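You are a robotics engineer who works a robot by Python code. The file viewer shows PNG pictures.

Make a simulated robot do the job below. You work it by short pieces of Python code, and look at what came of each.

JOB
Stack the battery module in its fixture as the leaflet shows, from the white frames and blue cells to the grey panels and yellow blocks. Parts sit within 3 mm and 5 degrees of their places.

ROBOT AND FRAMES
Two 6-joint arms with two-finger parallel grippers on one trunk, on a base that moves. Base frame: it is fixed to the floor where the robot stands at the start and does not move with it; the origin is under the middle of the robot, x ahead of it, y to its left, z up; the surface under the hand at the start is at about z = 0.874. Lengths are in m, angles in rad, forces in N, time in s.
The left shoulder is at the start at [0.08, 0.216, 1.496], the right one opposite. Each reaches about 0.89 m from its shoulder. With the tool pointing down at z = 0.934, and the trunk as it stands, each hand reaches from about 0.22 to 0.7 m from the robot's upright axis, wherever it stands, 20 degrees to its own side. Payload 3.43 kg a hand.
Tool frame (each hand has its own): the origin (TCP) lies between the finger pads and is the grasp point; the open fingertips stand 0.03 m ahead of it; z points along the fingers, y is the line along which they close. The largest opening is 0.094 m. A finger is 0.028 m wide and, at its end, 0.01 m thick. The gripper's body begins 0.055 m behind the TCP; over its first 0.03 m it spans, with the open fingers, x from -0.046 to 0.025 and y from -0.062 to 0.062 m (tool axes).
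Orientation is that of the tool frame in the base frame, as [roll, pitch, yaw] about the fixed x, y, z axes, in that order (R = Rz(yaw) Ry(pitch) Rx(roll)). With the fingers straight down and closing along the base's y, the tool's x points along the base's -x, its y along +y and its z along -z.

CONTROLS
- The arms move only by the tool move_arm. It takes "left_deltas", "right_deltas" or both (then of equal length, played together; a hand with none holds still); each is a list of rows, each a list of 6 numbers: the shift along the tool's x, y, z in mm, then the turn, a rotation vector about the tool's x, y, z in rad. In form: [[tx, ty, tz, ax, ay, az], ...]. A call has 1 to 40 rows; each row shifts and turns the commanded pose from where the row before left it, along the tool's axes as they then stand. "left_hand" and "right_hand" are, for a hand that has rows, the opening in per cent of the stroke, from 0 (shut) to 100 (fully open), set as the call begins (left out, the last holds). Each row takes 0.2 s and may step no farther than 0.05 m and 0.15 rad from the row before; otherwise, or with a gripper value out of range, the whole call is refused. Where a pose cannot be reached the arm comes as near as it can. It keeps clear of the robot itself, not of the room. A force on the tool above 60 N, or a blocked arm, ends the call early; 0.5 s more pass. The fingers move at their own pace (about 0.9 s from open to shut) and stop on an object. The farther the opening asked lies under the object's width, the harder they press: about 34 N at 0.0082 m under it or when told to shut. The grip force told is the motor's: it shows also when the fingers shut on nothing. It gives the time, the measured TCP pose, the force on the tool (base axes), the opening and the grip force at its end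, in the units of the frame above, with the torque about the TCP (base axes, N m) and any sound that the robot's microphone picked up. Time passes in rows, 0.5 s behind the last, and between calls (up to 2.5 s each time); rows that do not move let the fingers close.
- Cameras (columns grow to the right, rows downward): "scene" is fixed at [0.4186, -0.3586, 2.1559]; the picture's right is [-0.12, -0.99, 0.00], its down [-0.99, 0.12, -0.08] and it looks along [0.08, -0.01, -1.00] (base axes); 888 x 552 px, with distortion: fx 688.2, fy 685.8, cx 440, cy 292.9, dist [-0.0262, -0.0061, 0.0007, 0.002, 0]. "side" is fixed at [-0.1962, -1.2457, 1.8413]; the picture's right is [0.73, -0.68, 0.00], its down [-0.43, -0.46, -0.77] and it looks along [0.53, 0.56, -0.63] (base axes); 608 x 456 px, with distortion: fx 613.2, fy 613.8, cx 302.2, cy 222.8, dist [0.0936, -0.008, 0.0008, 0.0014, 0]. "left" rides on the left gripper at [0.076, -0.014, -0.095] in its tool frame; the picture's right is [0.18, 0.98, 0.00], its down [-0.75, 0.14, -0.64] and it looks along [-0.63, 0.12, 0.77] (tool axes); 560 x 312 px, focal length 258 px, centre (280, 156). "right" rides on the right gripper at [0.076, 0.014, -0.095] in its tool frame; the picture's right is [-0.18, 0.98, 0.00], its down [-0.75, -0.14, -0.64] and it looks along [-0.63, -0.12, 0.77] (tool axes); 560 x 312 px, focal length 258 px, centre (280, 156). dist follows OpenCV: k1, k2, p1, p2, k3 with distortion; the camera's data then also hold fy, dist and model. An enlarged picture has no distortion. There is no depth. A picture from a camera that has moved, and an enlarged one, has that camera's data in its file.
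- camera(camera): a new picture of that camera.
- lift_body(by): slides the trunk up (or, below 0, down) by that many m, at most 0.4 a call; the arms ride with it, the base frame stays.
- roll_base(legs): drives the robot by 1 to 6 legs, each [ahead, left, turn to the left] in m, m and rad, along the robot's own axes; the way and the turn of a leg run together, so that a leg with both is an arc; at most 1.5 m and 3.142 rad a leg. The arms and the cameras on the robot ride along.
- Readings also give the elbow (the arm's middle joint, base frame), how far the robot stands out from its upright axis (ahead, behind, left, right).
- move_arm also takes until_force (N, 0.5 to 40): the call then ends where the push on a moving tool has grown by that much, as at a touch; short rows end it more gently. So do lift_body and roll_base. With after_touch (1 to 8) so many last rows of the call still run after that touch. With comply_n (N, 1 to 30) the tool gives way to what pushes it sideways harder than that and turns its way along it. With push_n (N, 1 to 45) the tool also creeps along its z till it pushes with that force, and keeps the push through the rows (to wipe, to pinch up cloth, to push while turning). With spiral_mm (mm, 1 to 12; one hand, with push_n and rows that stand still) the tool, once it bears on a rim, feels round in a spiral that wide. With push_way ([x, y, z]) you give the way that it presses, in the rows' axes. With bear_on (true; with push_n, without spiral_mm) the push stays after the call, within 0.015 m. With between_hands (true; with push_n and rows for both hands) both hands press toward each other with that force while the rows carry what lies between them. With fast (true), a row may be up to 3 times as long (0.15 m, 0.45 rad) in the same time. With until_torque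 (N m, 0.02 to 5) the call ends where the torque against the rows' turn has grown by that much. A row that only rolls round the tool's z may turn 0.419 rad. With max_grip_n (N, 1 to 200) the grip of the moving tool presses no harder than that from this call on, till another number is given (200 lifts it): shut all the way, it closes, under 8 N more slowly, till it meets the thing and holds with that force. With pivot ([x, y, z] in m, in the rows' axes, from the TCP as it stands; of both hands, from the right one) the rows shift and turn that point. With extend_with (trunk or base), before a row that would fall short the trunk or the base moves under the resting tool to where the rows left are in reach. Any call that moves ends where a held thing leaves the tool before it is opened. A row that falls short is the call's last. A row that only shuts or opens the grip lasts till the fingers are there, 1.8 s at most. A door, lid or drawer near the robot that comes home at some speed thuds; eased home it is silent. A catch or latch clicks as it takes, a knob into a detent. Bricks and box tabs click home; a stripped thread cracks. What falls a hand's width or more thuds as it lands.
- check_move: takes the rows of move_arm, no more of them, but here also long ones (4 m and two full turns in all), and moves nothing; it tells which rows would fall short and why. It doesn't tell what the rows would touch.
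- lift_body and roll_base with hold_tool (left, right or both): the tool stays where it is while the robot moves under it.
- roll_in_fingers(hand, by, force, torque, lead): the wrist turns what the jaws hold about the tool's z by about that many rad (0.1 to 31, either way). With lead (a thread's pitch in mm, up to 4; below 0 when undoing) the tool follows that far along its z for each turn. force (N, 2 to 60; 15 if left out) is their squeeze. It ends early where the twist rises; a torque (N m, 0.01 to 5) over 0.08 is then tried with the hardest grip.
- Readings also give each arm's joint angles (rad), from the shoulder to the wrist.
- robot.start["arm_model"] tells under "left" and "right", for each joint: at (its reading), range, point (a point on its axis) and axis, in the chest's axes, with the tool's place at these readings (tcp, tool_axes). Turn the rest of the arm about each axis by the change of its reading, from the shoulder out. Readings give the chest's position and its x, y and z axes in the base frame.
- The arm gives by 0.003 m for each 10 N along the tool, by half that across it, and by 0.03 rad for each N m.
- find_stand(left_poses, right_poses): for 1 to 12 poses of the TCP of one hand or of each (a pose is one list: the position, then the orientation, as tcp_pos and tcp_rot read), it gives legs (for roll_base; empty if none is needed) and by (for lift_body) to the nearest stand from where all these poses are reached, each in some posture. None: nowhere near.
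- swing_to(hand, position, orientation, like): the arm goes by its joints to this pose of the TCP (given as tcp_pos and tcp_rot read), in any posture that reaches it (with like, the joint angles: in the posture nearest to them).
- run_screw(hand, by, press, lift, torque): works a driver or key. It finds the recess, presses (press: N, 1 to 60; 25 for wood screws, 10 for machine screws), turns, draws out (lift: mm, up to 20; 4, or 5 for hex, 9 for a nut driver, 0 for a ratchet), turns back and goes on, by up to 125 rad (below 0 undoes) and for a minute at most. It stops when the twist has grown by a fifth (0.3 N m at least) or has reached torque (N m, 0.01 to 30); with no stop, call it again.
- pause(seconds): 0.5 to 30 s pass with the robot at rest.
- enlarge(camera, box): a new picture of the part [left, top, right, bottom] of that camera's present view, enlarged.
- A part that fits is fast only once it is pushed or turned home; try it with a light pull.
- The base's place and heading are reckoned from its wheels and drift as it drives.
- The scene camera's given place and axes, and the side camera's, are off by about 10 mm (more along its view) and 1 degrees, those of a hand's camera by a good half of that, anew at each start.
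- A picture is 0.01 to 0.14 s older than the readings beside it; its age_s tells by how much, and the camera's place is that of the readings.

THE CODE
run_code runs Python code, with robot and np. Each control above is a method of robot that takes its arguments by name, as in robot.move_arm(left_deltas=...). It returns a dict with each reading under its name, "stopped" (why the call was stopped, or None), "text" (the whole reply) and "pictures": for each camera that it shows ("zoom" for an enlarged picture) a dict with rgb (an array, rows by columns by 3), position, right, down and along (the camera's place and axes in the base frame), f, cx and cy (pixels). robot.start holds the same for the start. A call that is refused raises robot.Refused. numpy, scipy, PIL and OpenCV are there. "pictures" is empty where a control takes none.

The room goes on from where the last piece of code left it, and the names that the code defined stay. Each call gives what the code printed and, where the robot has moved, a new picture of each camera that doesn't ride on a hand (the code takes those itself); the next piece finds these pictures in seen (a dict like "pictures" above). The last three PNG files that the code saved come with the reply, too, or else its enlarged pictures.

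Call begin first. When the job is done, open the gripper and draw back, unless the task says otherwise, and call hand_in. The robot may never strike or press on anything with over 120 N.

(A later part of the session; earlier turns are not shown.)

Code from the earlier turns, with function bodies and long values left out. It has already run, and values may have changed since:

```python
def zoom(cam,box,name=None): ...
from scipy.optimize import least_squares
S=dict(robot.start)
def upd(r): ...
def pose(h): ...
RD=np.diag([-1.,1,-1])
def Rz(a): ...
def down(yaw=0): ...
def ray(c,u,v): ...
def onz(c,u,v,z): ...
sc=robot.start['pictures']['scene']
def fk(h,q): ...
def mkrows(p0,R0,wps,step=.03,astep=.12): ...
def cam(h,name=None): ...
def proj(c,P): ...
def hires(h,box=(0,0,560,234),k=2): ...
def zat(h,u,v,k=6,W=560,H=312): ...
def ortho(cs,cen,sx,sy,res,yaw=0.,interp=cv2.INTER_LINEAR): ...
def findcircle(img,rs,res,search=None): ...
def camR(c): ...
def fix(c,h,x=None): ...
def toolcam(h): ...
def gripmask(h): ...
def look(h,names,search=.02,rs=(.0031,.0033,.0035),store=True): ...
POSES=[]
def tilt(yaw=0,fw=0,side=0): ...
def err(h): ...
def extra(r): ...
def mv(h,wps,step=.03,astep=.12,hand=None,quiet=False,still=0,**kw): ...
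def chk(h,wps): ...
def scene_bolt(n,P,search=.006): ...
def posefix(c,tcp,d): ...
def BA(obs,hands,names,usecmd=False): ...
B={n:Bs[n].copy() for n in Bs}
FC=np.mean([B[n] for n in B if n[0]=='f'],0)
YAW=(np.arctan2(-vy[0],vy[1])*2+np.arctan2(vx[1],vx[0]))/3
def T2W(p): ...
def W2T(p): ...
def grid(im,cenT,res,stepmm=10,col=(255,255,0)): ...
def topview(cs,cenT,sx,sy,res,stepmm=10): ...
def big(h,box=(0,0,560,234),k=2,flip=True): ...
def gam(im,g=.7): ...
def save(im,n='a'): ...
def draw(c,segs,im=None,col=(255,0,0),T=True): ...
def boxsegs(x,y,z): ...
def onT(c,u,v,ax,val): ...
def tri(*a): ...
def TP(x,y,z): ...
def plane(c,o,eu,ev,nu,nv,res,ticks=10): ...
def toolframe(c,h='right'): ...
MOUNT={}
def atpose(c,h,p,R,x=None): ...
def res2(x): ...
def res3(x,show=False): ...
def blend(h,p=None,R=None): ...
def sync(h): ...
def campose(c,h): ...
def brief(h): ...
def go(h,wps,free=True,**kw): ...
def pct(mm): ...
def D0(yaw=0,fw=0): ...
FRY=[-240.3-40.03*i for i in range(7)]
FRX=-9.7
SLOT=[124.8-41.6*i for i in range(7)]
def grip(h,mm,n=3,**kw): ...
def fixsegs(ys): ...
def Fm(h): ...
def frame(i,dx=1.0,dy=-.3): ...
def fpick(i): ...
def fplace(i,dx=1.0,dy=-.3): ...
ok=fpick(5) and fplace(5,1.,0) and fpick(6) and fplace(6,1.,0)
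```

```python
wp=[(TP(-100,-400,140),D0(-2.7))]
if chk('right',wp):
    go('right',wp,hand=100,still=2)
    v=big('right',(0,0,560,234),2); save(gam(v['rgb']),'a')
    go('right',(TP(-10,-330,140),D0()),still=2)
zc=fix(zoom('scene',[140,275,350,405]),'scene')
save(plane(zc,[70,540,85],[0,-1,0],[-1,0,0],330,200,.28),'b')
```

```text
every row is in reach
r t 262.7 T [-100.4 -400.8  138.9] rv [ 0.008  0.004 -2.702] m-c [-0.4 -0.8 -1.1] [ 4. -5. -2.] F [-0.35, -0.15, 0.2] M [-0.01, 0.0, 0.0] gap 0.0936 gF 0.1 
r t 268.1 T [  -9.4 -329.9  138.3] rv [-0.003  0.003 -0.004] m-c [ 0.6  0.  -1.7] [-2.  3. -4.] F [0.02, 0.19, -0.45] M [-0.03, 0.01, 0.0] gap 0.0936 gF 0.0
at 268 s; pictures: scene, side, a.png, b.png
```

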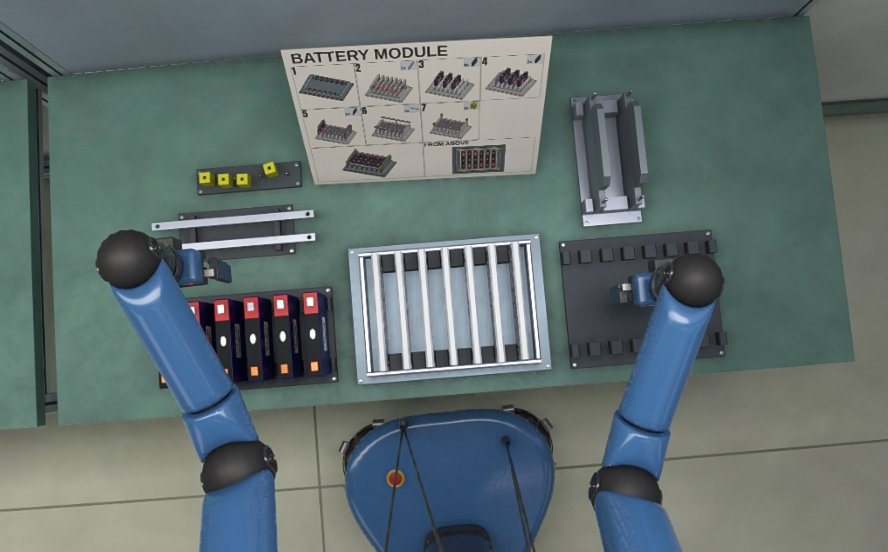

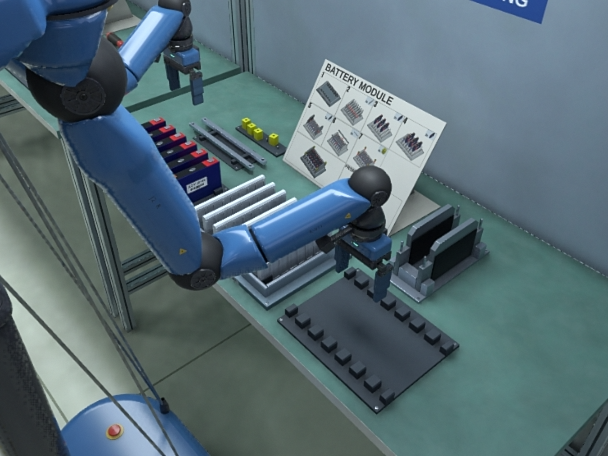

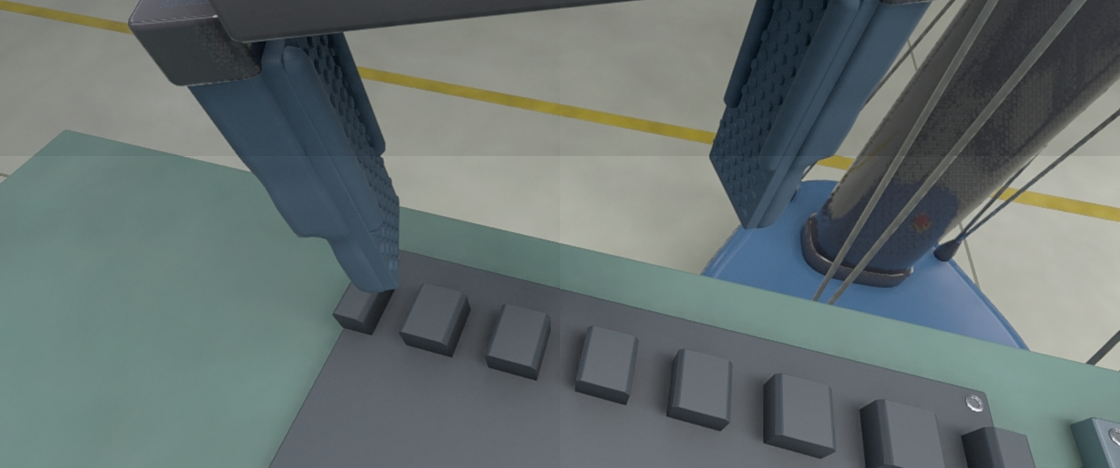

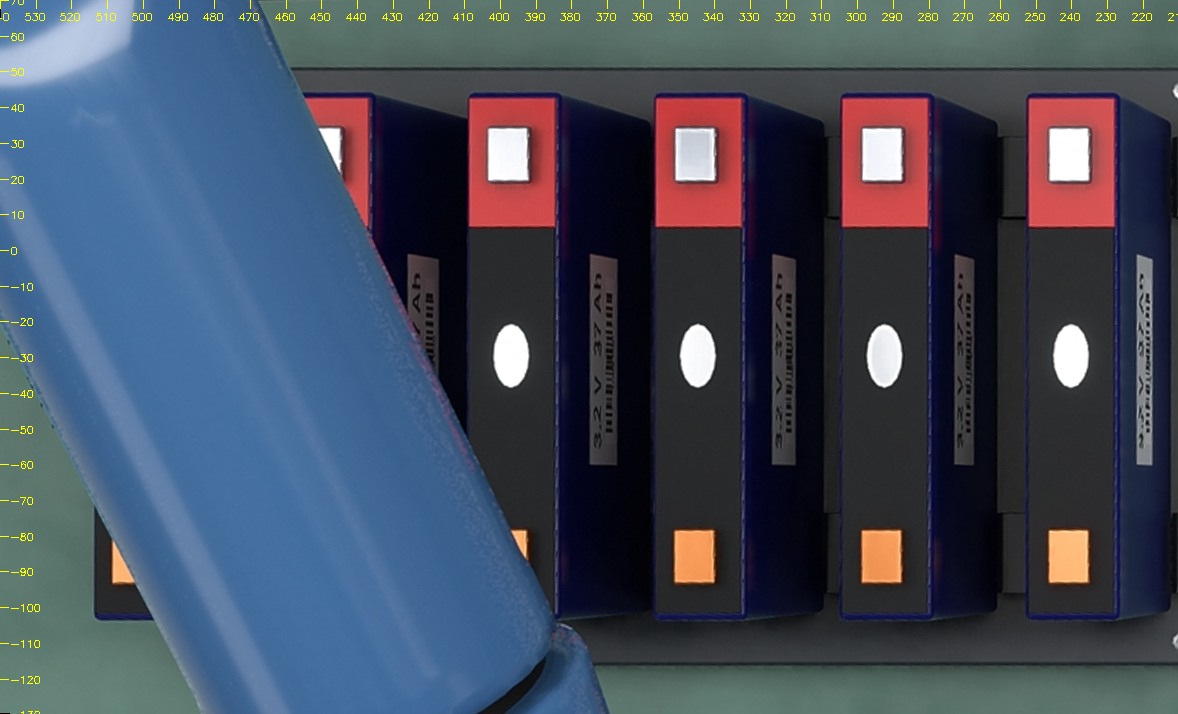

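```python
FC0=FC.copy(); YAW0=YAW; BT={n:W2T(B[n]) for n in B}
def reworld(c):
    M=Rz(YAW-YAW0); d=dict(c); d.update(position=FC+M@(c['position']-FC0),right=M@c['right'],down=M@c['down'],along=M@c['along']); return d
def szoom(box,cam_='scene'): return reworld(fix(zoom(cam_,box),cam_))
def sat(P,k=6):
    u,v=proj(reworld(fix(sc,'scene')),TP(*P)); return reworld(fix(zat('scene',u,v,k,888,552),'scene'))
def drive(legs):
    r=upd(robot.roll_base(legs=legs)); extra(r); print(r['stopped'],S['robot x, y, heading'])
    r=upd(robot.pause(seconds=3)); extra(r); sync('left'); sync('right'); print(S['robot x, y, heading'],S['chest position']); brief('right')
drive([[-.08,.36,0]])
```

```text
None [-0.0736, 0.014, -0.008]
[-0.0737, 0.0143, -0.008] [-0.0793, 0.0163, 1.4956]
r t 274.1 T [-101.8   21.3  138.4] rv [-0.001  0.005 -0.006] m-c [0. 0. 0.] [0. 0. 0.] F [0.15, 0.02, -0.08] M [0.02, 0.04, -0.02] gap 0.0936 gF 0.1
at 274 s; pictures: scene, side
```

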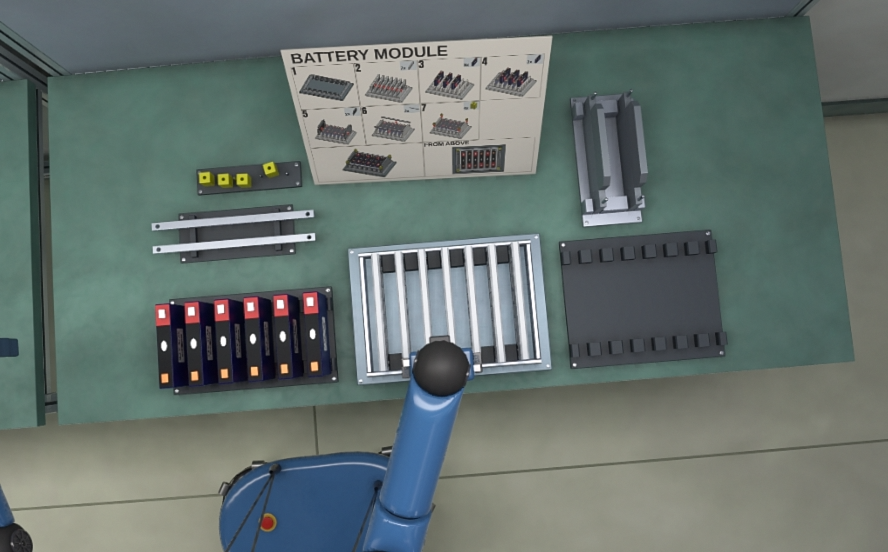

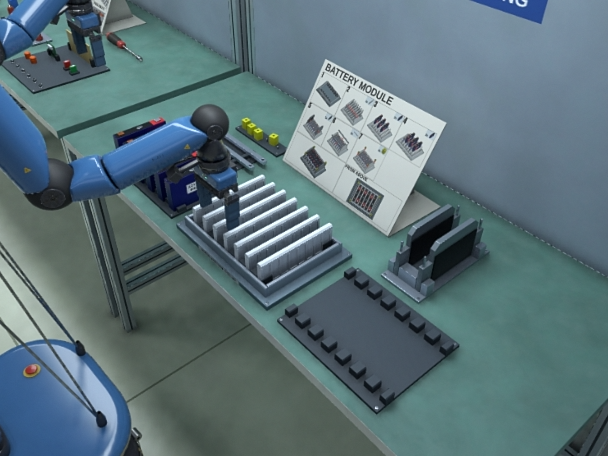

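```python
scf=reworld(fix(sc,'scene'))
for n,(u,v) in dict(rFR=(709,233),rNR=(722,353),cFL=(173,303),cNL=(177,389),bFL=(185,217),bFR=(289,208),bNR=(292,251),bNL=(187,260),kFR=(297,164),kNR=(298,182),kNL=(203,190),pFL=(575,101),pNL=(587,222),pNR=(638,218)).items():
    P=onz(scf,u,v,FC[2]-.006); z=sat(W2T(P)*1000); im,w=ortho(z,P,.03,.03,.0002); b=findcircle(im,(.0031,.0033,.0035),.0002,.007)
    Q=W2T(w(b[1],b[2])); print(n,round(b[0],1),(Q*1000).round(1))
    if b[0]>2.5: BT[n]=Q
def updB():
    global B
    B={n:T2W(BT[n]) for n in BT}
updB()
def reloc(obs,apply=True):
    global FC,YAW
    obs=[o for o in obs if o['s']>2.4]; pids=sorted({o['pose'] for o in obs})
    def res(x,show=False):
        r=[]
        for o in obs:
            h=o['h']; k=4+6*pids.index(o['pose']); c=fix(o['z'],h); c=posefix(c,np.array(POSES[o['pose']]['S'][h+'_tcp_pos']),x[k:k+6])
            P=FC+x[:3]+Rz(YAW+x[3])@BT[o['n']]; e=(proj(c,P)-o['uv'])/c['f']*np.linalg.norm(P-c['position']); r+=list(e/.0003)
            if show and np.linalg.norm(e)>.0007: print('res',o['pose'],o['n'],(e*1000).round(1))
        d=x[4:].reshape(-1,6); return np.r_[r,(d[:,:3]/.0007).ravel(),(d[:,3:]/.002).ravel(),x[2]/.0007]
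    s=least_squares(res,np.zeros(4+6*len(pids)),x_scale=.001,loss='soft_l1',f_scale=2); res(s.x,True)
    sd=np.sqrt(np.diag(np.linalg.inv(s.jac.T@s.jac)))
    print('reloc',(s.x[:4]*1000).round(2),'sd',(sd[:4]*1000).round(2),'n',len(obs))
    if apply: FC=FC+s.x[:3]; YAW=YAW+s.x[3]; updB()
def survey(h,plist,search=.015):
    obs=[]
    for P,R in plist:
        r=go(h,(P,R),still=3)
        if r['bad']: break
        obs+=look(h,list(B),search,store=False); blend(h,*campose(POSES[-1]['c'],h))
    return obs
pl=[(TP(-140,20,145),D0()),(TP(-130,-150,145),D0()),(TP(60,-170,145),D0()),(TP(60,170,150),D0()),(TP(-130,170,145),D0())]
chk('right',pl)
ob=survey('right',pl); reloc(ob)
```

```text
rFR 3.7 [ 102.8 -497.    -6. ]
rNR 3.7 [-123.2 -497.7   -6. ]
cFL 3.3 [ 53.4 519.   -6. ]
cNL 3.5 [-113.3  519.4   -6. ]
bFL 3.6 [215.5 493.   -6. ]
bFR 3.6 [215.3 286.8  -6. ]
bNR 3.7 [133.6 286.9  -6. ]
bNL 3.7 [133.7 493.2  -6. ]
kFR 3.5 [298.2 267.5  -6. ]
kNR 3.5 [262.3 267.5  -6. ]
kNL 3.5 [262.5 454.2  -6. ]
pFL 3.3 [ 378.5 -270.9   -6. ]
pNL 3.5 [ 140.8 -271.1   -6. ]
pNR 3.5 [ 140.7 -369.    -6. ]
right hand would fall short: row 5 (row 5: the arm is stretched; short by 0.023 m and 0.0 rad; another posture of the arm reaches the last pose; with extend_with the robot looks for a place from which the rows are in reach)
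r t 275.1 T [-139.5   19.2  142.1] rv [-0.002 -0.001  0.002] m-c [ 0.4 -0.8 -2.9] [-2. -1.  2.] F [-0.52, -0.1, 0.29] M [0.01, 0.02, -0.01] gap 0.0936 gF 0.0 
    [('fNR', 3.4, [-0.8, -0.1]), ('fNL', 3.3, [-0.5, 0.7]), ('rNL', 3.7, [-0.7, -0.4]), ('cNR', 3.2, [-1.2, 0.4])]
r t 277.0 T [-128.4 -147.7  145.6] rv [-0.002 -0.001  0.002] m-c [1.7 2.2 0.6] [-2. -1.  2.] F [-0.18, -0.27, -0.57] M [0.0, 0.01, 0.01] gap 0.0936 gF 0.1 
    [('fNR', 3.4, [-2.5, 2.5]), ('rFL', 1.8, [-2.8, 7.6]), ('rNL', 3.7, [-3.0, 3.0])]
   >> right hand out of reach, approached as far as the arm can: row 7 (row 7: the arm is stretched; short by 0.022 m and 0.0 rad)
r t 278.9 T [  37.9 -167.5  147.3] rv [-0.002 -0.001  0.002] m-c [-22.    3.3   2.3] [-2. -1.  2.] F [0.0, -0.3, 0.1] M [0.02, 0.01, 0.04] gap 0.0936 gF 0.0 
reloc [-1.55  1.39 -0.09 -1.57] sd [0.63 0.7  0.5  2.1 ] n 6
at 279 s; pictures: scene, side, 362_zoom.png, 363_zoom.png, 364_zoom.png
```

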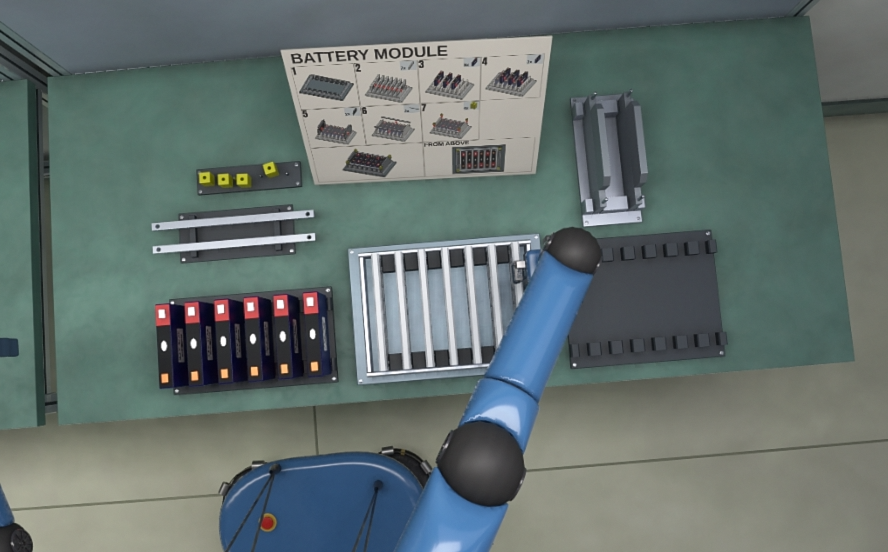

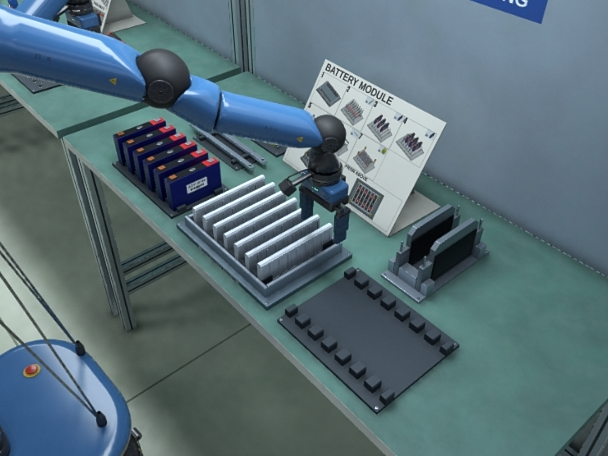

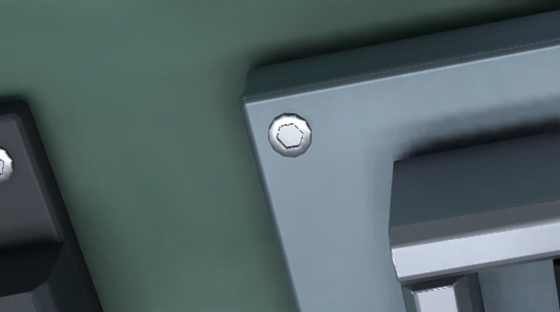

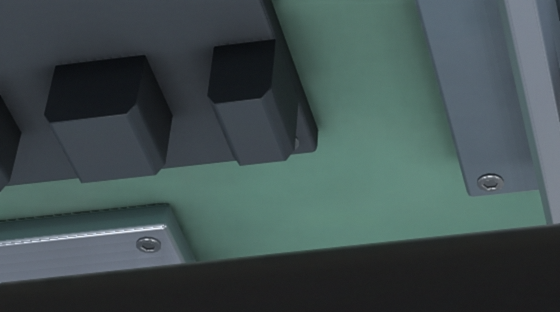

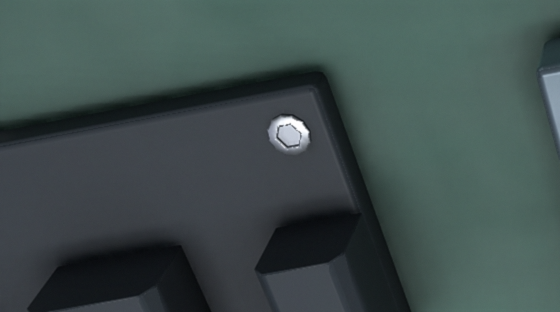

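```python
pl=[(TP(0,-140,145),D0()),(TP(60,170,150),D0()),(TP(-130,170,145),D0()),(TP(-100,190,145),D0(.8))]
if chk('right',pl):
    ob+=survey('right',pl)
    go('right',(TP(-30,120,150),D0(1.5708)),still=3); ob+=look('right',list(B),store=False)
    reloc(ob)
    v=big('right',(0,0,560,234),2); save(gam(v['rgb']),'b')
    save(gam(plane(v,[65,226.5,110],[-1,0,0],[0,0,-1],190,130,.2)),'a')
    v_cellside=v
```

```text
every row is in reach
r t 280.4 T [   1.3 -139.8  143.7] rv [ 0.008 -0.002 -0.005] m-c [ 1.3  0.1 -1.3] [ 8. -2. -5.] F [-0.08, 0.4, 0.19] M [0.01, 0.02, 0.0] gap 0.0936 gF 0.0 
    [('fFR', 2.8, [1.0, -0.8]), ('rFL', 2.7, [0.2, -0.8])]
r t 283.4 T [ 59.1 171.1 147.9] rv [ 0.001 -0.002  0.004] m-c [-0.9  1.2 -2.1] [ 1. -2.  4.] F [-0.13, -0.02, 0.08] M [0.03, -0.03, 0.0] gap 0.0936 gF 0.1 
    [('fFL', 2.9, [0.3, -0.6]), ('cFR', 3.5, [0.2, -0.7])]
r t 285.5 T [-129.2  171.3  144.7] rv [ 0.001 -0.002  0.004] m-c [ 0.9  1.3 -0.3] [ 1. -2.  4.] F [-0.34, 0.3, 0.32] M [0.0, -0.01, 0.0] gap 0.0936 gF 0.1 
    [('fFL', 2.5, [-0.3, 0.3]), ('fNL', 3.3, [1.3, -0.0]), ('cFR', 1.8, [1.4, 0.4]), ('cNR', 3.3, [0.8, -0.0])]
r t 287.5 T [-100.8  191.   145.7] rv [0.001 0.004 0.793] m-c [-0.8  1.   0.7] [-0.  4. -7.] F [0.3, 0.25, 0.0] M [0.0, 0.02, -0.02] gap 0.0936 gF 0.1 
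    [('fNL', 3.0, [2.1, -0.0]), ('cFR', 3.1, [2.7, 0.6]), ('cNR', 3.4, [1.9, 0.1]), ('bNR', 1.5, [-0.3, 14.9])]
r t 289.6 T [-30.  119.6 149.7] rv [-0.001  0.     1.567] m-c [-0.  -0.4 -0.3] [-1. -1. -4.] F [0.15, -0.25, 0.11] M [0.0, 0.02, 0.0] gap 0.0936 gF 0.0 
    [('fFL', 2.5, [-0.1, -0.0]), ('cFR', 3.2, [-0.5, -0.7])]
reloc [ 0.55 -0.23 -0.07 -0.12] sd [0.36 0.33 0.37 1.09] n 18
at 290 s; pictures: scene, side, b.png, a.png
```

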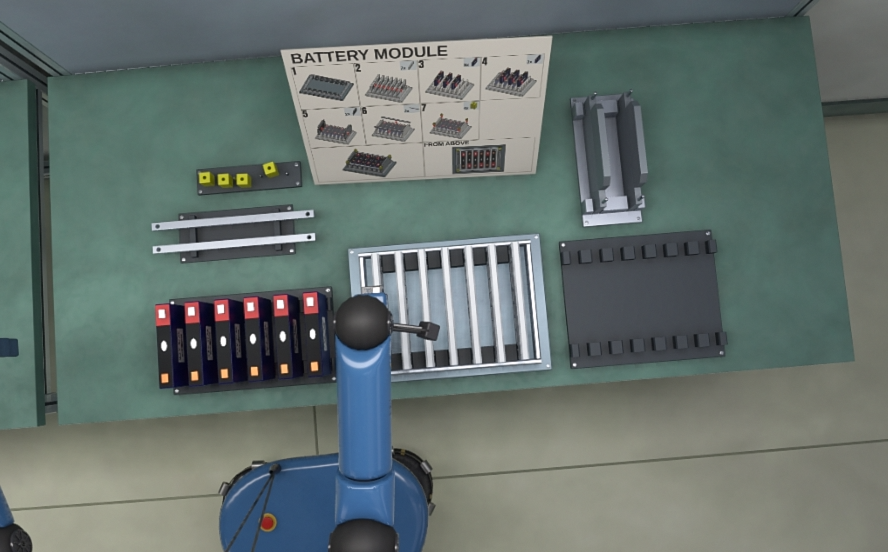

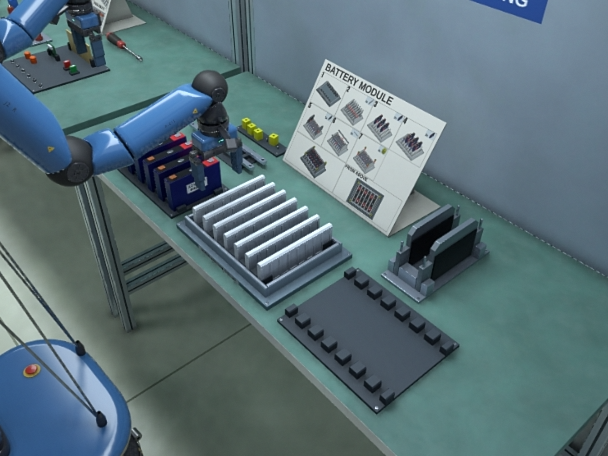

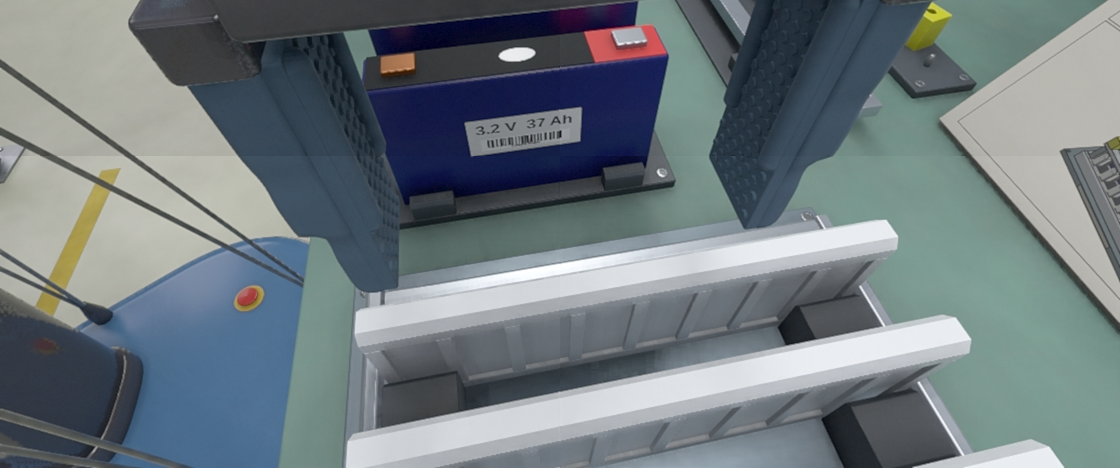

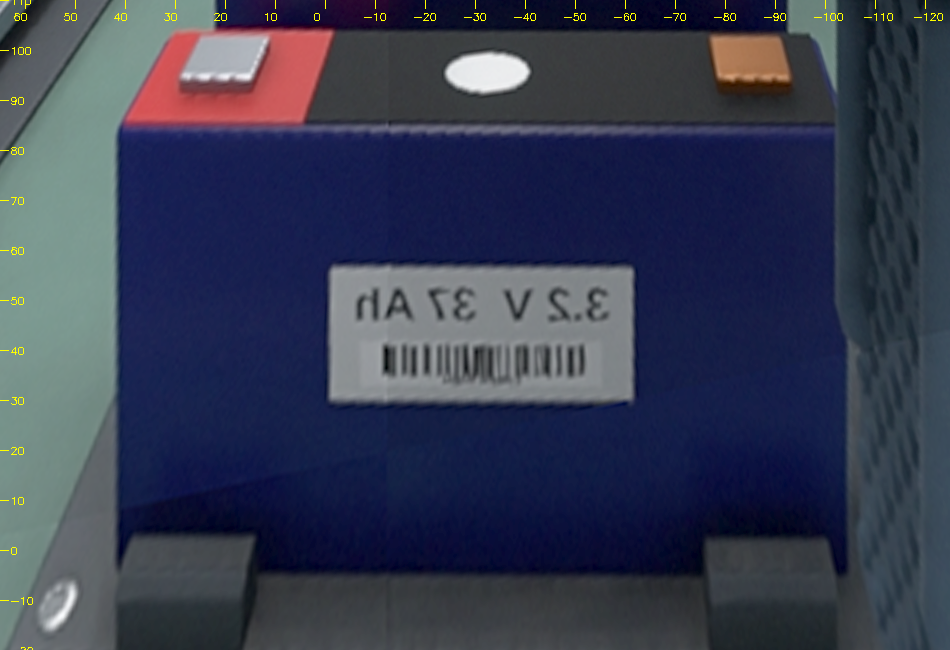

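```python
CX=-30.1; CY=[240.0+52.4*i for i in range(6)]; BAY=[104.0-41.6*i for i in range(6)]
wp=[(TP(CX,CY[0],150),D0())]
if chk('right',wp+[(TP(CX,CY[0],96),D0()),(TP(CX,CY[0],185),D0()),(TP(0,BAY[4],185),D0()),(TP(0,BAY[4],100),D0()),(TP(0,BAY[5],100),D0()),(TP(0,BAY[5],205),D0()),(TP(0,BAY[0],205),D0()),(TP(0,CY[0],205),D0())]) or True:
    go('right',wp,hand=pct(39),still=2)
    go('right',(TP(CX,CY[0],124),D0()),step=.01,still=3)
    v=big('right',(140,0,420,234),3); 
    save(gam(plane(v,[55,275,85],[0,-1,0],[-1,0,0],70,150,.18)),'a')
```

```text
every row is in reach
r t 293.4 T [-31.3 240.3 150.5] rv [ 0.003  0.006 -0.   ] m-c [-1.2  0.4  0.5] [ 3.  6. -0.] F [0.24, -0.14, 0.01] M [0.01, -0.01, 0.01] gap 0.0395 gF 0.1 
r t 294.7 T [-29.4 240.  124.6] rv [ 0.004 -0.001 -0.   ] m-c [ 0.7 -0.   0.6] [ 4. -1. -0.] F [0.02, 0.15, 0.04] M [0.0, 0.02, 0.01] gap 0.0395 gF 0.0
at 295 s; pictures: scene, side, a.png
```

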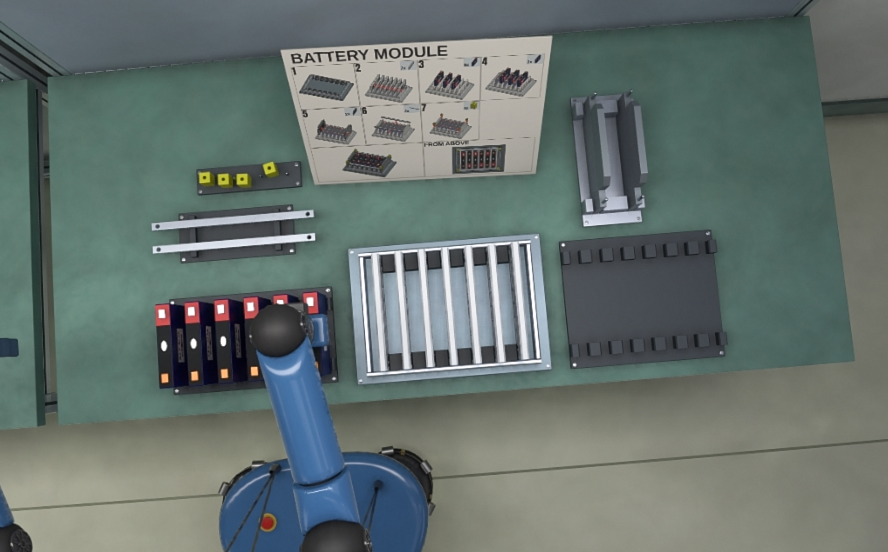

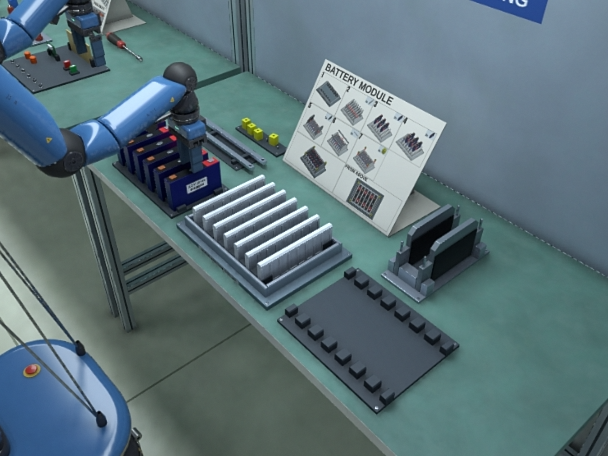

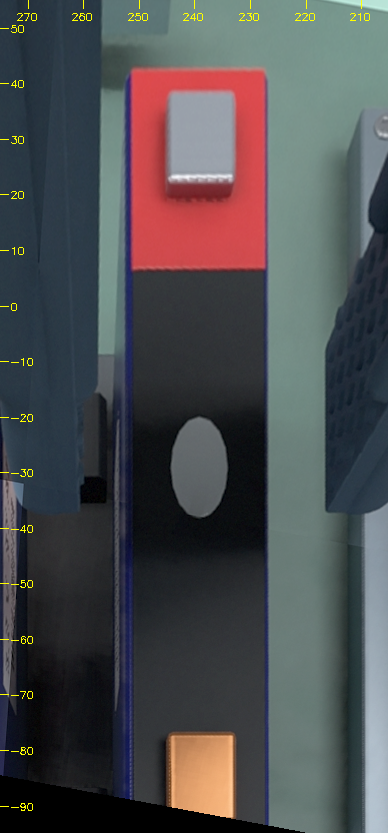

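```python
CX=-29.8; CY=[239.7+52.35*i for i in range(6)]
h='right'
r=go(h,(TP(CX,CY[0],96),D0()),step=.004,until_force=6,still=2)
def inhand(h='right',zt=11):
    v=big(h,(210,0,350,234),4,flip=False)
    mp,mR=MOUNT[h]; c=atpose(v,h,FC,Rz(YAW)@RD)   # tool at T origin, pointing down
    return c
if not r['bad']:
    grip(h,0,5,max_grip_n=200)
    c0=inhand(); a=plane(c0,[80,25,-11],[0,-1,0],[-1,0,0],50,150,.18)
    r=go(h,(TP(CX,CY[0],115),D0()),step=.003,free=False,still=4)
    c1=inhand(); b=plane(c1,[80,25,-11],[0,-1,0],[-1,0,0],50,150,.18)
    save(gam(np.hstack([a,b])),'a')
```

```text
r t 296.9 T [-30.4 240.5  96.4] rv [ 0.004 -0.001 -0.   ] m-c [-0.6  0.8  0.4] [ 4. -1. -0.] F [-0.15, -0.06, -0.29] M [0.01, 0.01, 0.0] gap 0.0395 gF 0.1 
r t 298.7 T [-31.5 239.4  97.8] rv [ 0.004 -0.003 -0.   ] m-c [-1.6 -0.3  1.7] [ 3. -3. -0.] F [-0.06, -0.25, 0.13] M [-0.03, -0.62, 0.0] gap 0.0262 gF 33.8 
r t 301.0 T [-30.8 240.5 114.8] rv [ 0.004 -0.    -0.   ] m-c [-1.   0.8 -0.2] [ 4. -0. -0.] F [-0.03, -0.21, -7.8] M [-0.02, -0.02, -0.01] gap 0.0262 gF 33.6
at 301 s; pictures: scene, side, a.png
```

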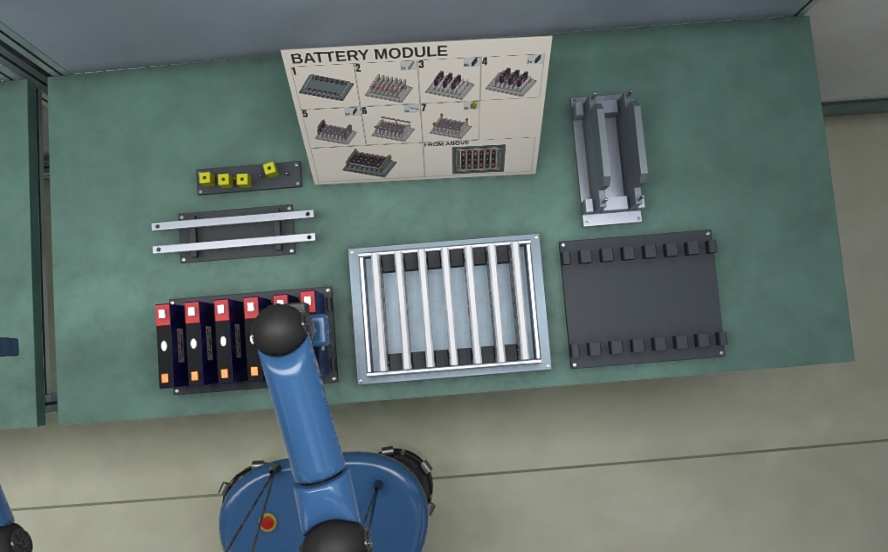

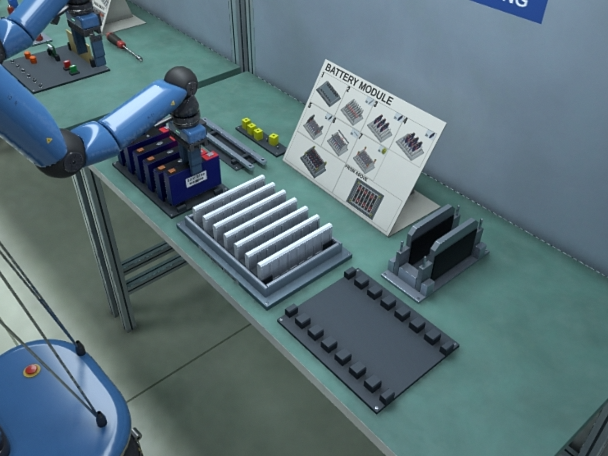

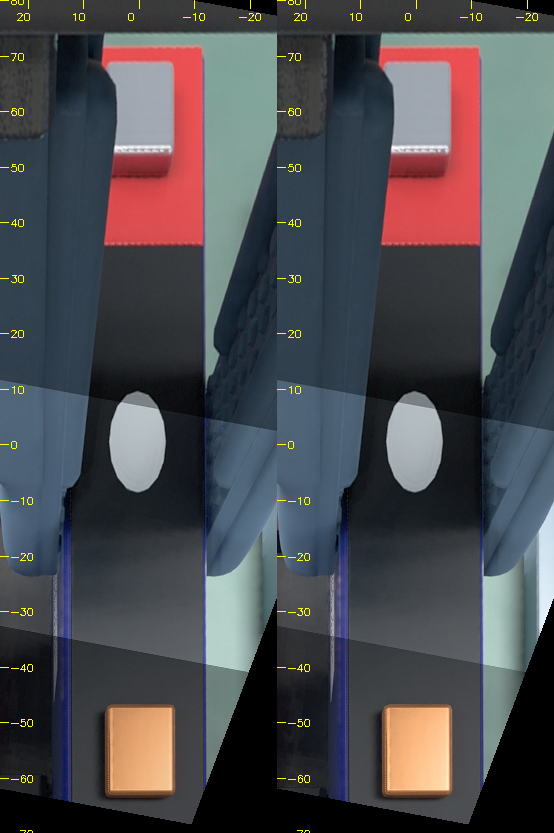

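```python
r=go(h,(TP(CX,CY[0],186),D0()),step=.015,still=2)
if not r['bad']:
    r=go(h,(TP(0,BAY[4],186),D0()),step=.02,still=3)
    r=go(h,(TP(0,BAY[4],175),D0()),step=.005,still=4)
    zs=sat((60,BAY[4],100),6); save(zs['rgb'],'a')
    zoom('side',[215,150,335,270],'b')
    v=big(h,(140,0,420,234),3); save(gam(v['rgb']),'c')
```

```text
r t 302.5 T [-30.1 238.1 185.5] rv [ 0.004 -0.    -0.   ] m-c [-0.4 -1.6 -0.5] [ 4. -0. -0.] F [-0.39, 0.08, -7.54] M [-0.01, 0.01, -0.01] gap 0.0262 gF 33.9 
r t 306.8 T [ -0.2 -63.5 186.5] rv [ 0.004 -0.    -0.   ] m-c [-0.2 -1.1  0.5] [ 4. -0. -0.] F [-0.16, -0.41, -8.0] M [-0.02, 0.0, 0.0] gap 0.0262 gF 33.6 
r t 308.3 T [ -1.3 -62.8 176.9] rv [ 0.004 -0.    -0.   ] m-c [-1.3 -0.4  1.9] [ 4. -0. -0.] F [0.07, 0.04, -7.9] M [0.01, 0.01, 0.01] gap 0.0262 gF 33.7
at 308 s; pictures: scene, side, a.png, b.png, c.png
```

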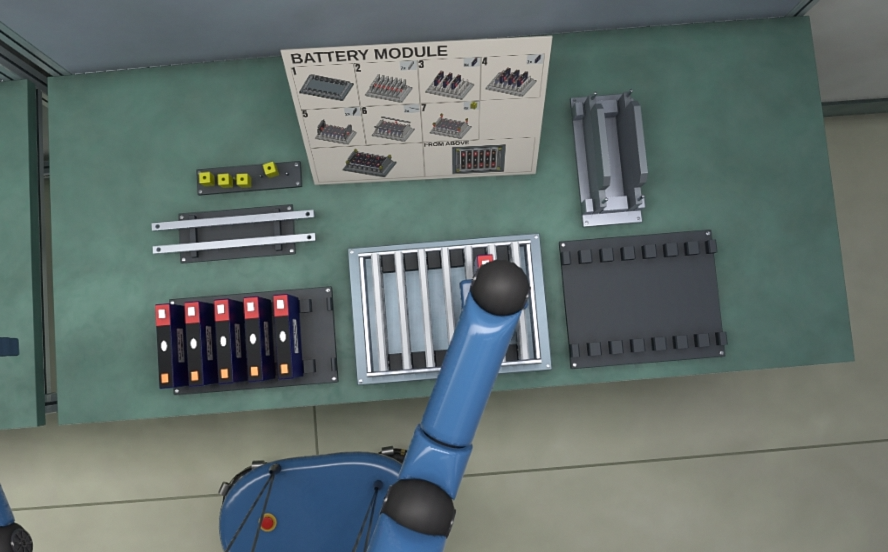

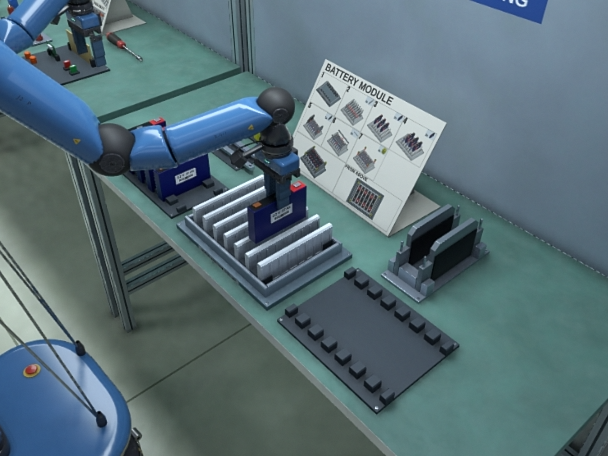

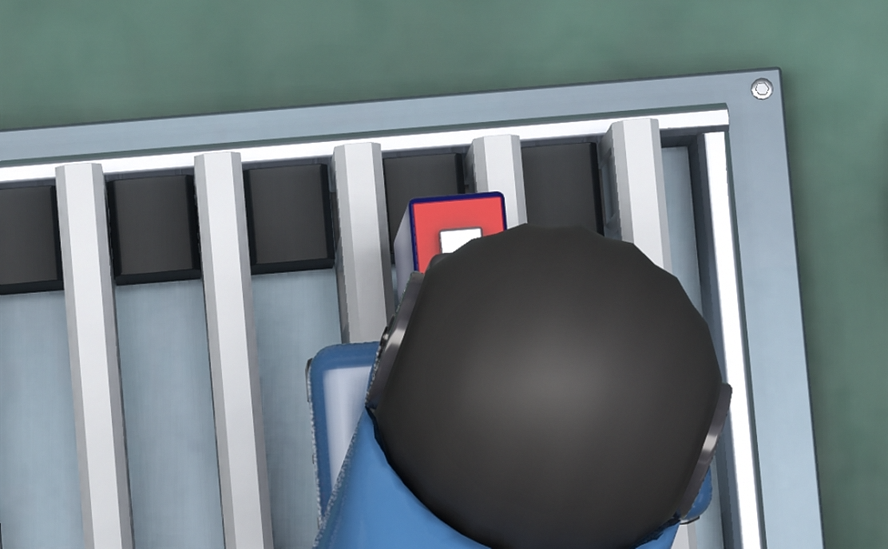

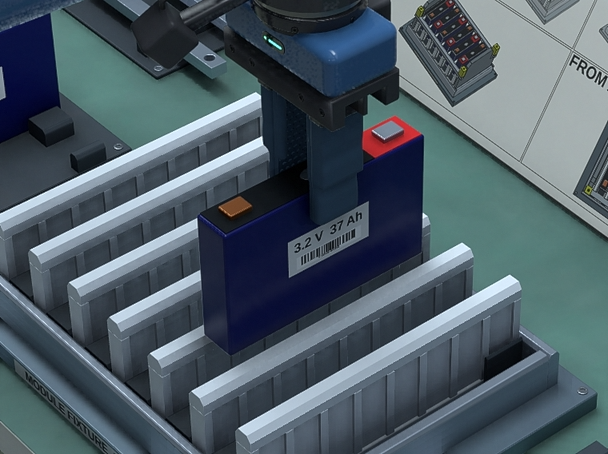

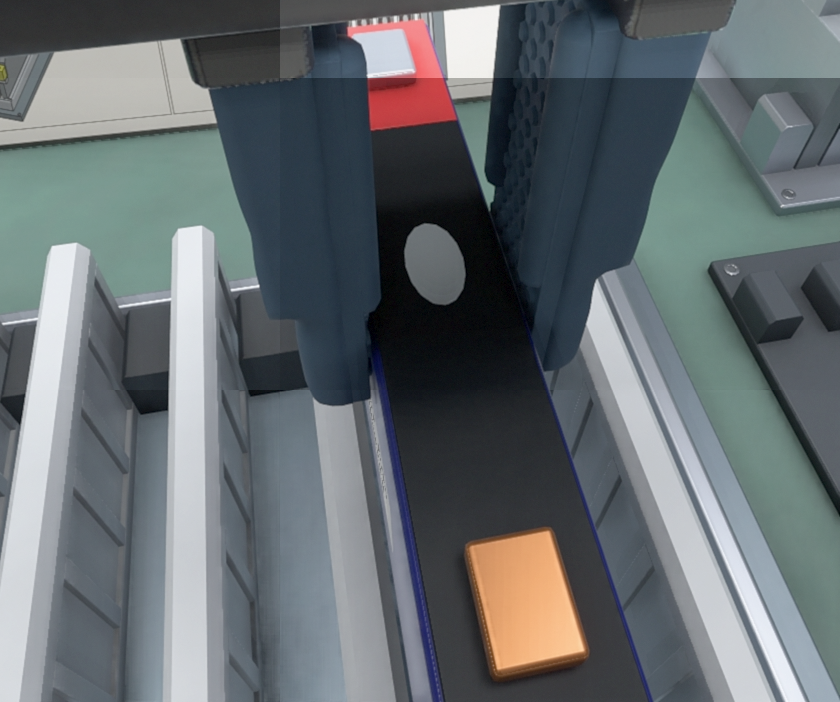

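```python
def endpos(y,ztop,show=None,zs=None):
    """far edge and centre of the cell's far end (blue rim) from the scene camera"""
    zs=sat((60,y,ztop),6) if zs is None else zs
    res=.1; im=plane(zs,[85,y+20,ztop],[0,-1,0],[-1,0,0],40,25,res,ticks=0).astype(float)
    if show: save(plane(zs,[90,y+30,ztop],[0,-1,0],[-1,0,0],60,45,res,ticks=5),show)
    red=(im[...,0]-im[...,1])>50
    if red.sum()<200: return None
    cols=red[:,130:270]; far=85-np.median(cols.argmax(0))*res+res/2
    r0=int((85-far)/res)+8; rows=red[r0:r0+20]
    yl=y+20-np.median(rows.argmax(1))*res+res/2; yr=y+20-(rows.shape[1]-1-np.median(rows[:,::-1].argmax(1)))*res-res/2
    return round(far-72.4,2),round((yl+yr)/2-y,2),round(yl-yr,2)
print(endpos(BAY[4],164.5,zs=zs))
r=go(h,(TP(0,BAY[4],160),D0()),step=.002,until_force=6,free=False,still=4)
if not r['bad']:
    r=go(h,(TP(0,BAY[4],137),D0()),step=.003,until_force=6,free=False,still=4)
    print(endpos(BAY[4],126,'a'))
```

```text
(np.float64(1.25), np.float64(-1.35), np.float64(24.4))
r t 310.9 T [ -1.  -61.9 161.2] rv [ 0.004 -0.    -0.   ] m-c [-1.   0.5  1.2] [ 4. -0. -0.] F [-0.08, 0.02, -7.91] M [0.0, 0.03, 0.01] gap 0.0262 gF 33.9 
r t 313.5 T [ -0.7 -62.9 138.3] rv [ 0.004 -0.    -0.   ] m-c [-0.7 -0.5  1.3] [ 4. -0. -0.] F [0.06, -0.48, -7.61] M [-0.02, 0.01, -0.05] gap 0.0262 gF 33.9 
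(np.float64(1.45), np.float64(-0.35), np.float64(24.4))
at 314 s; pictures: scene, side, a.png
```

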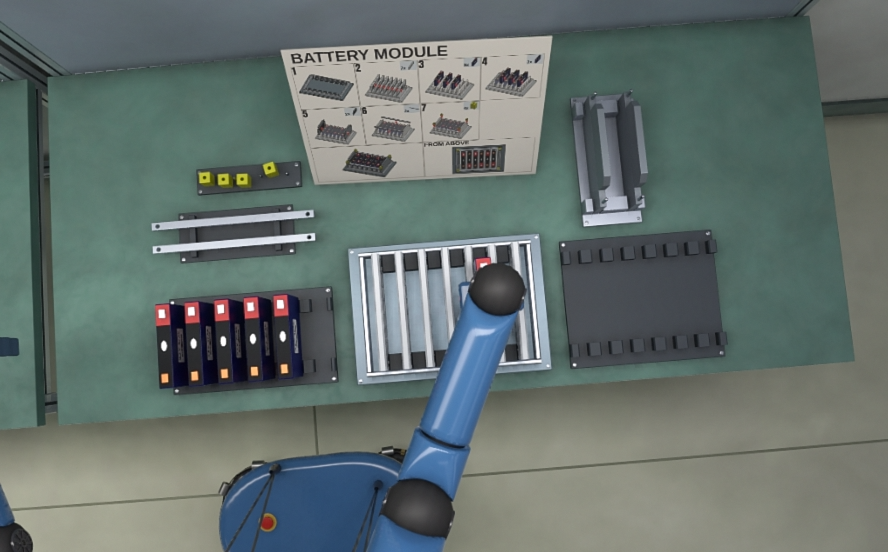

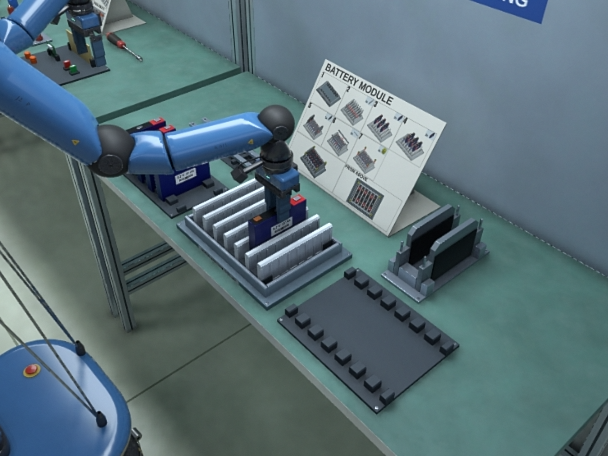

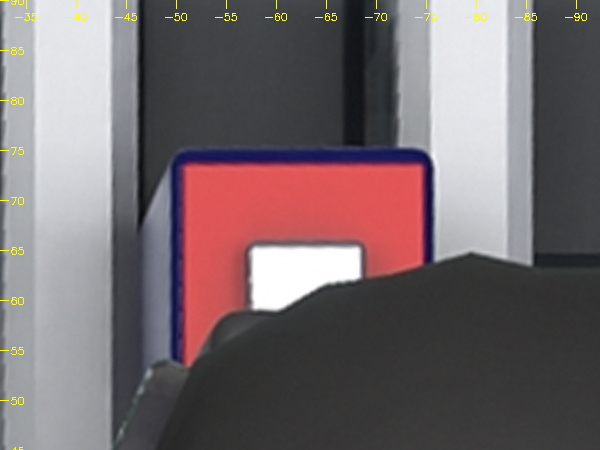

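```python
x,y=-.9,BAY[4]
go(h,(TP(x,y,137),D0()),free=False,still=3); print(endpos(y,126))
r=go(h,(TP(x,y,124),D0()),step=.0015,until_force=5,free=False,still=4)
if not r['bad']:
    r=go(h,(TP(x,y,105),D0()),step=.002,until_force=6,free=False,still=4)
    print(endpos(y,94))
```

```text
r t 314.4 T [ -1.6 -62.1 136.4] rv [ 0.004 -0.    -0.   ] m-c [-0.7  0.3 -0.6] [ 4. -0. -0.] F [0.26, -0.02, -8.02] M [-0.01, 0.05, -0.02] gap 0.0262 gF 34.1 
(np.float64(0.15), np.float64(-0.6), np.float64(24.3))
r t 317.2 T [ -1.6 -61.5 126. ] rv [ 0.004 -0.    -0.   ] m-c [-0.6  0.9  2. ] [ 4. -0. -0.] F [0.37, -0.03, -7.54] M [0.0, 0.02, 0.02] gap 0.0262 gF 34.2 
r t 320.2 T [ -2.1 -63.2 104.8] rv [ 0.004 -0.    -0.   ] m-c [-1.2 -0.7 -0.2] [ 4. -0. -0.] F [-0.24, 0.11, -7.77] M [-0.03, -0.02, 0.01] gap 0.0262 gF 34.3 
(np.float64(0.15), np.float64(-1.05), np.float64(24.4))
at 320 s; pictures: scene, side, 434_zoom.png, 437_zoom.png
```

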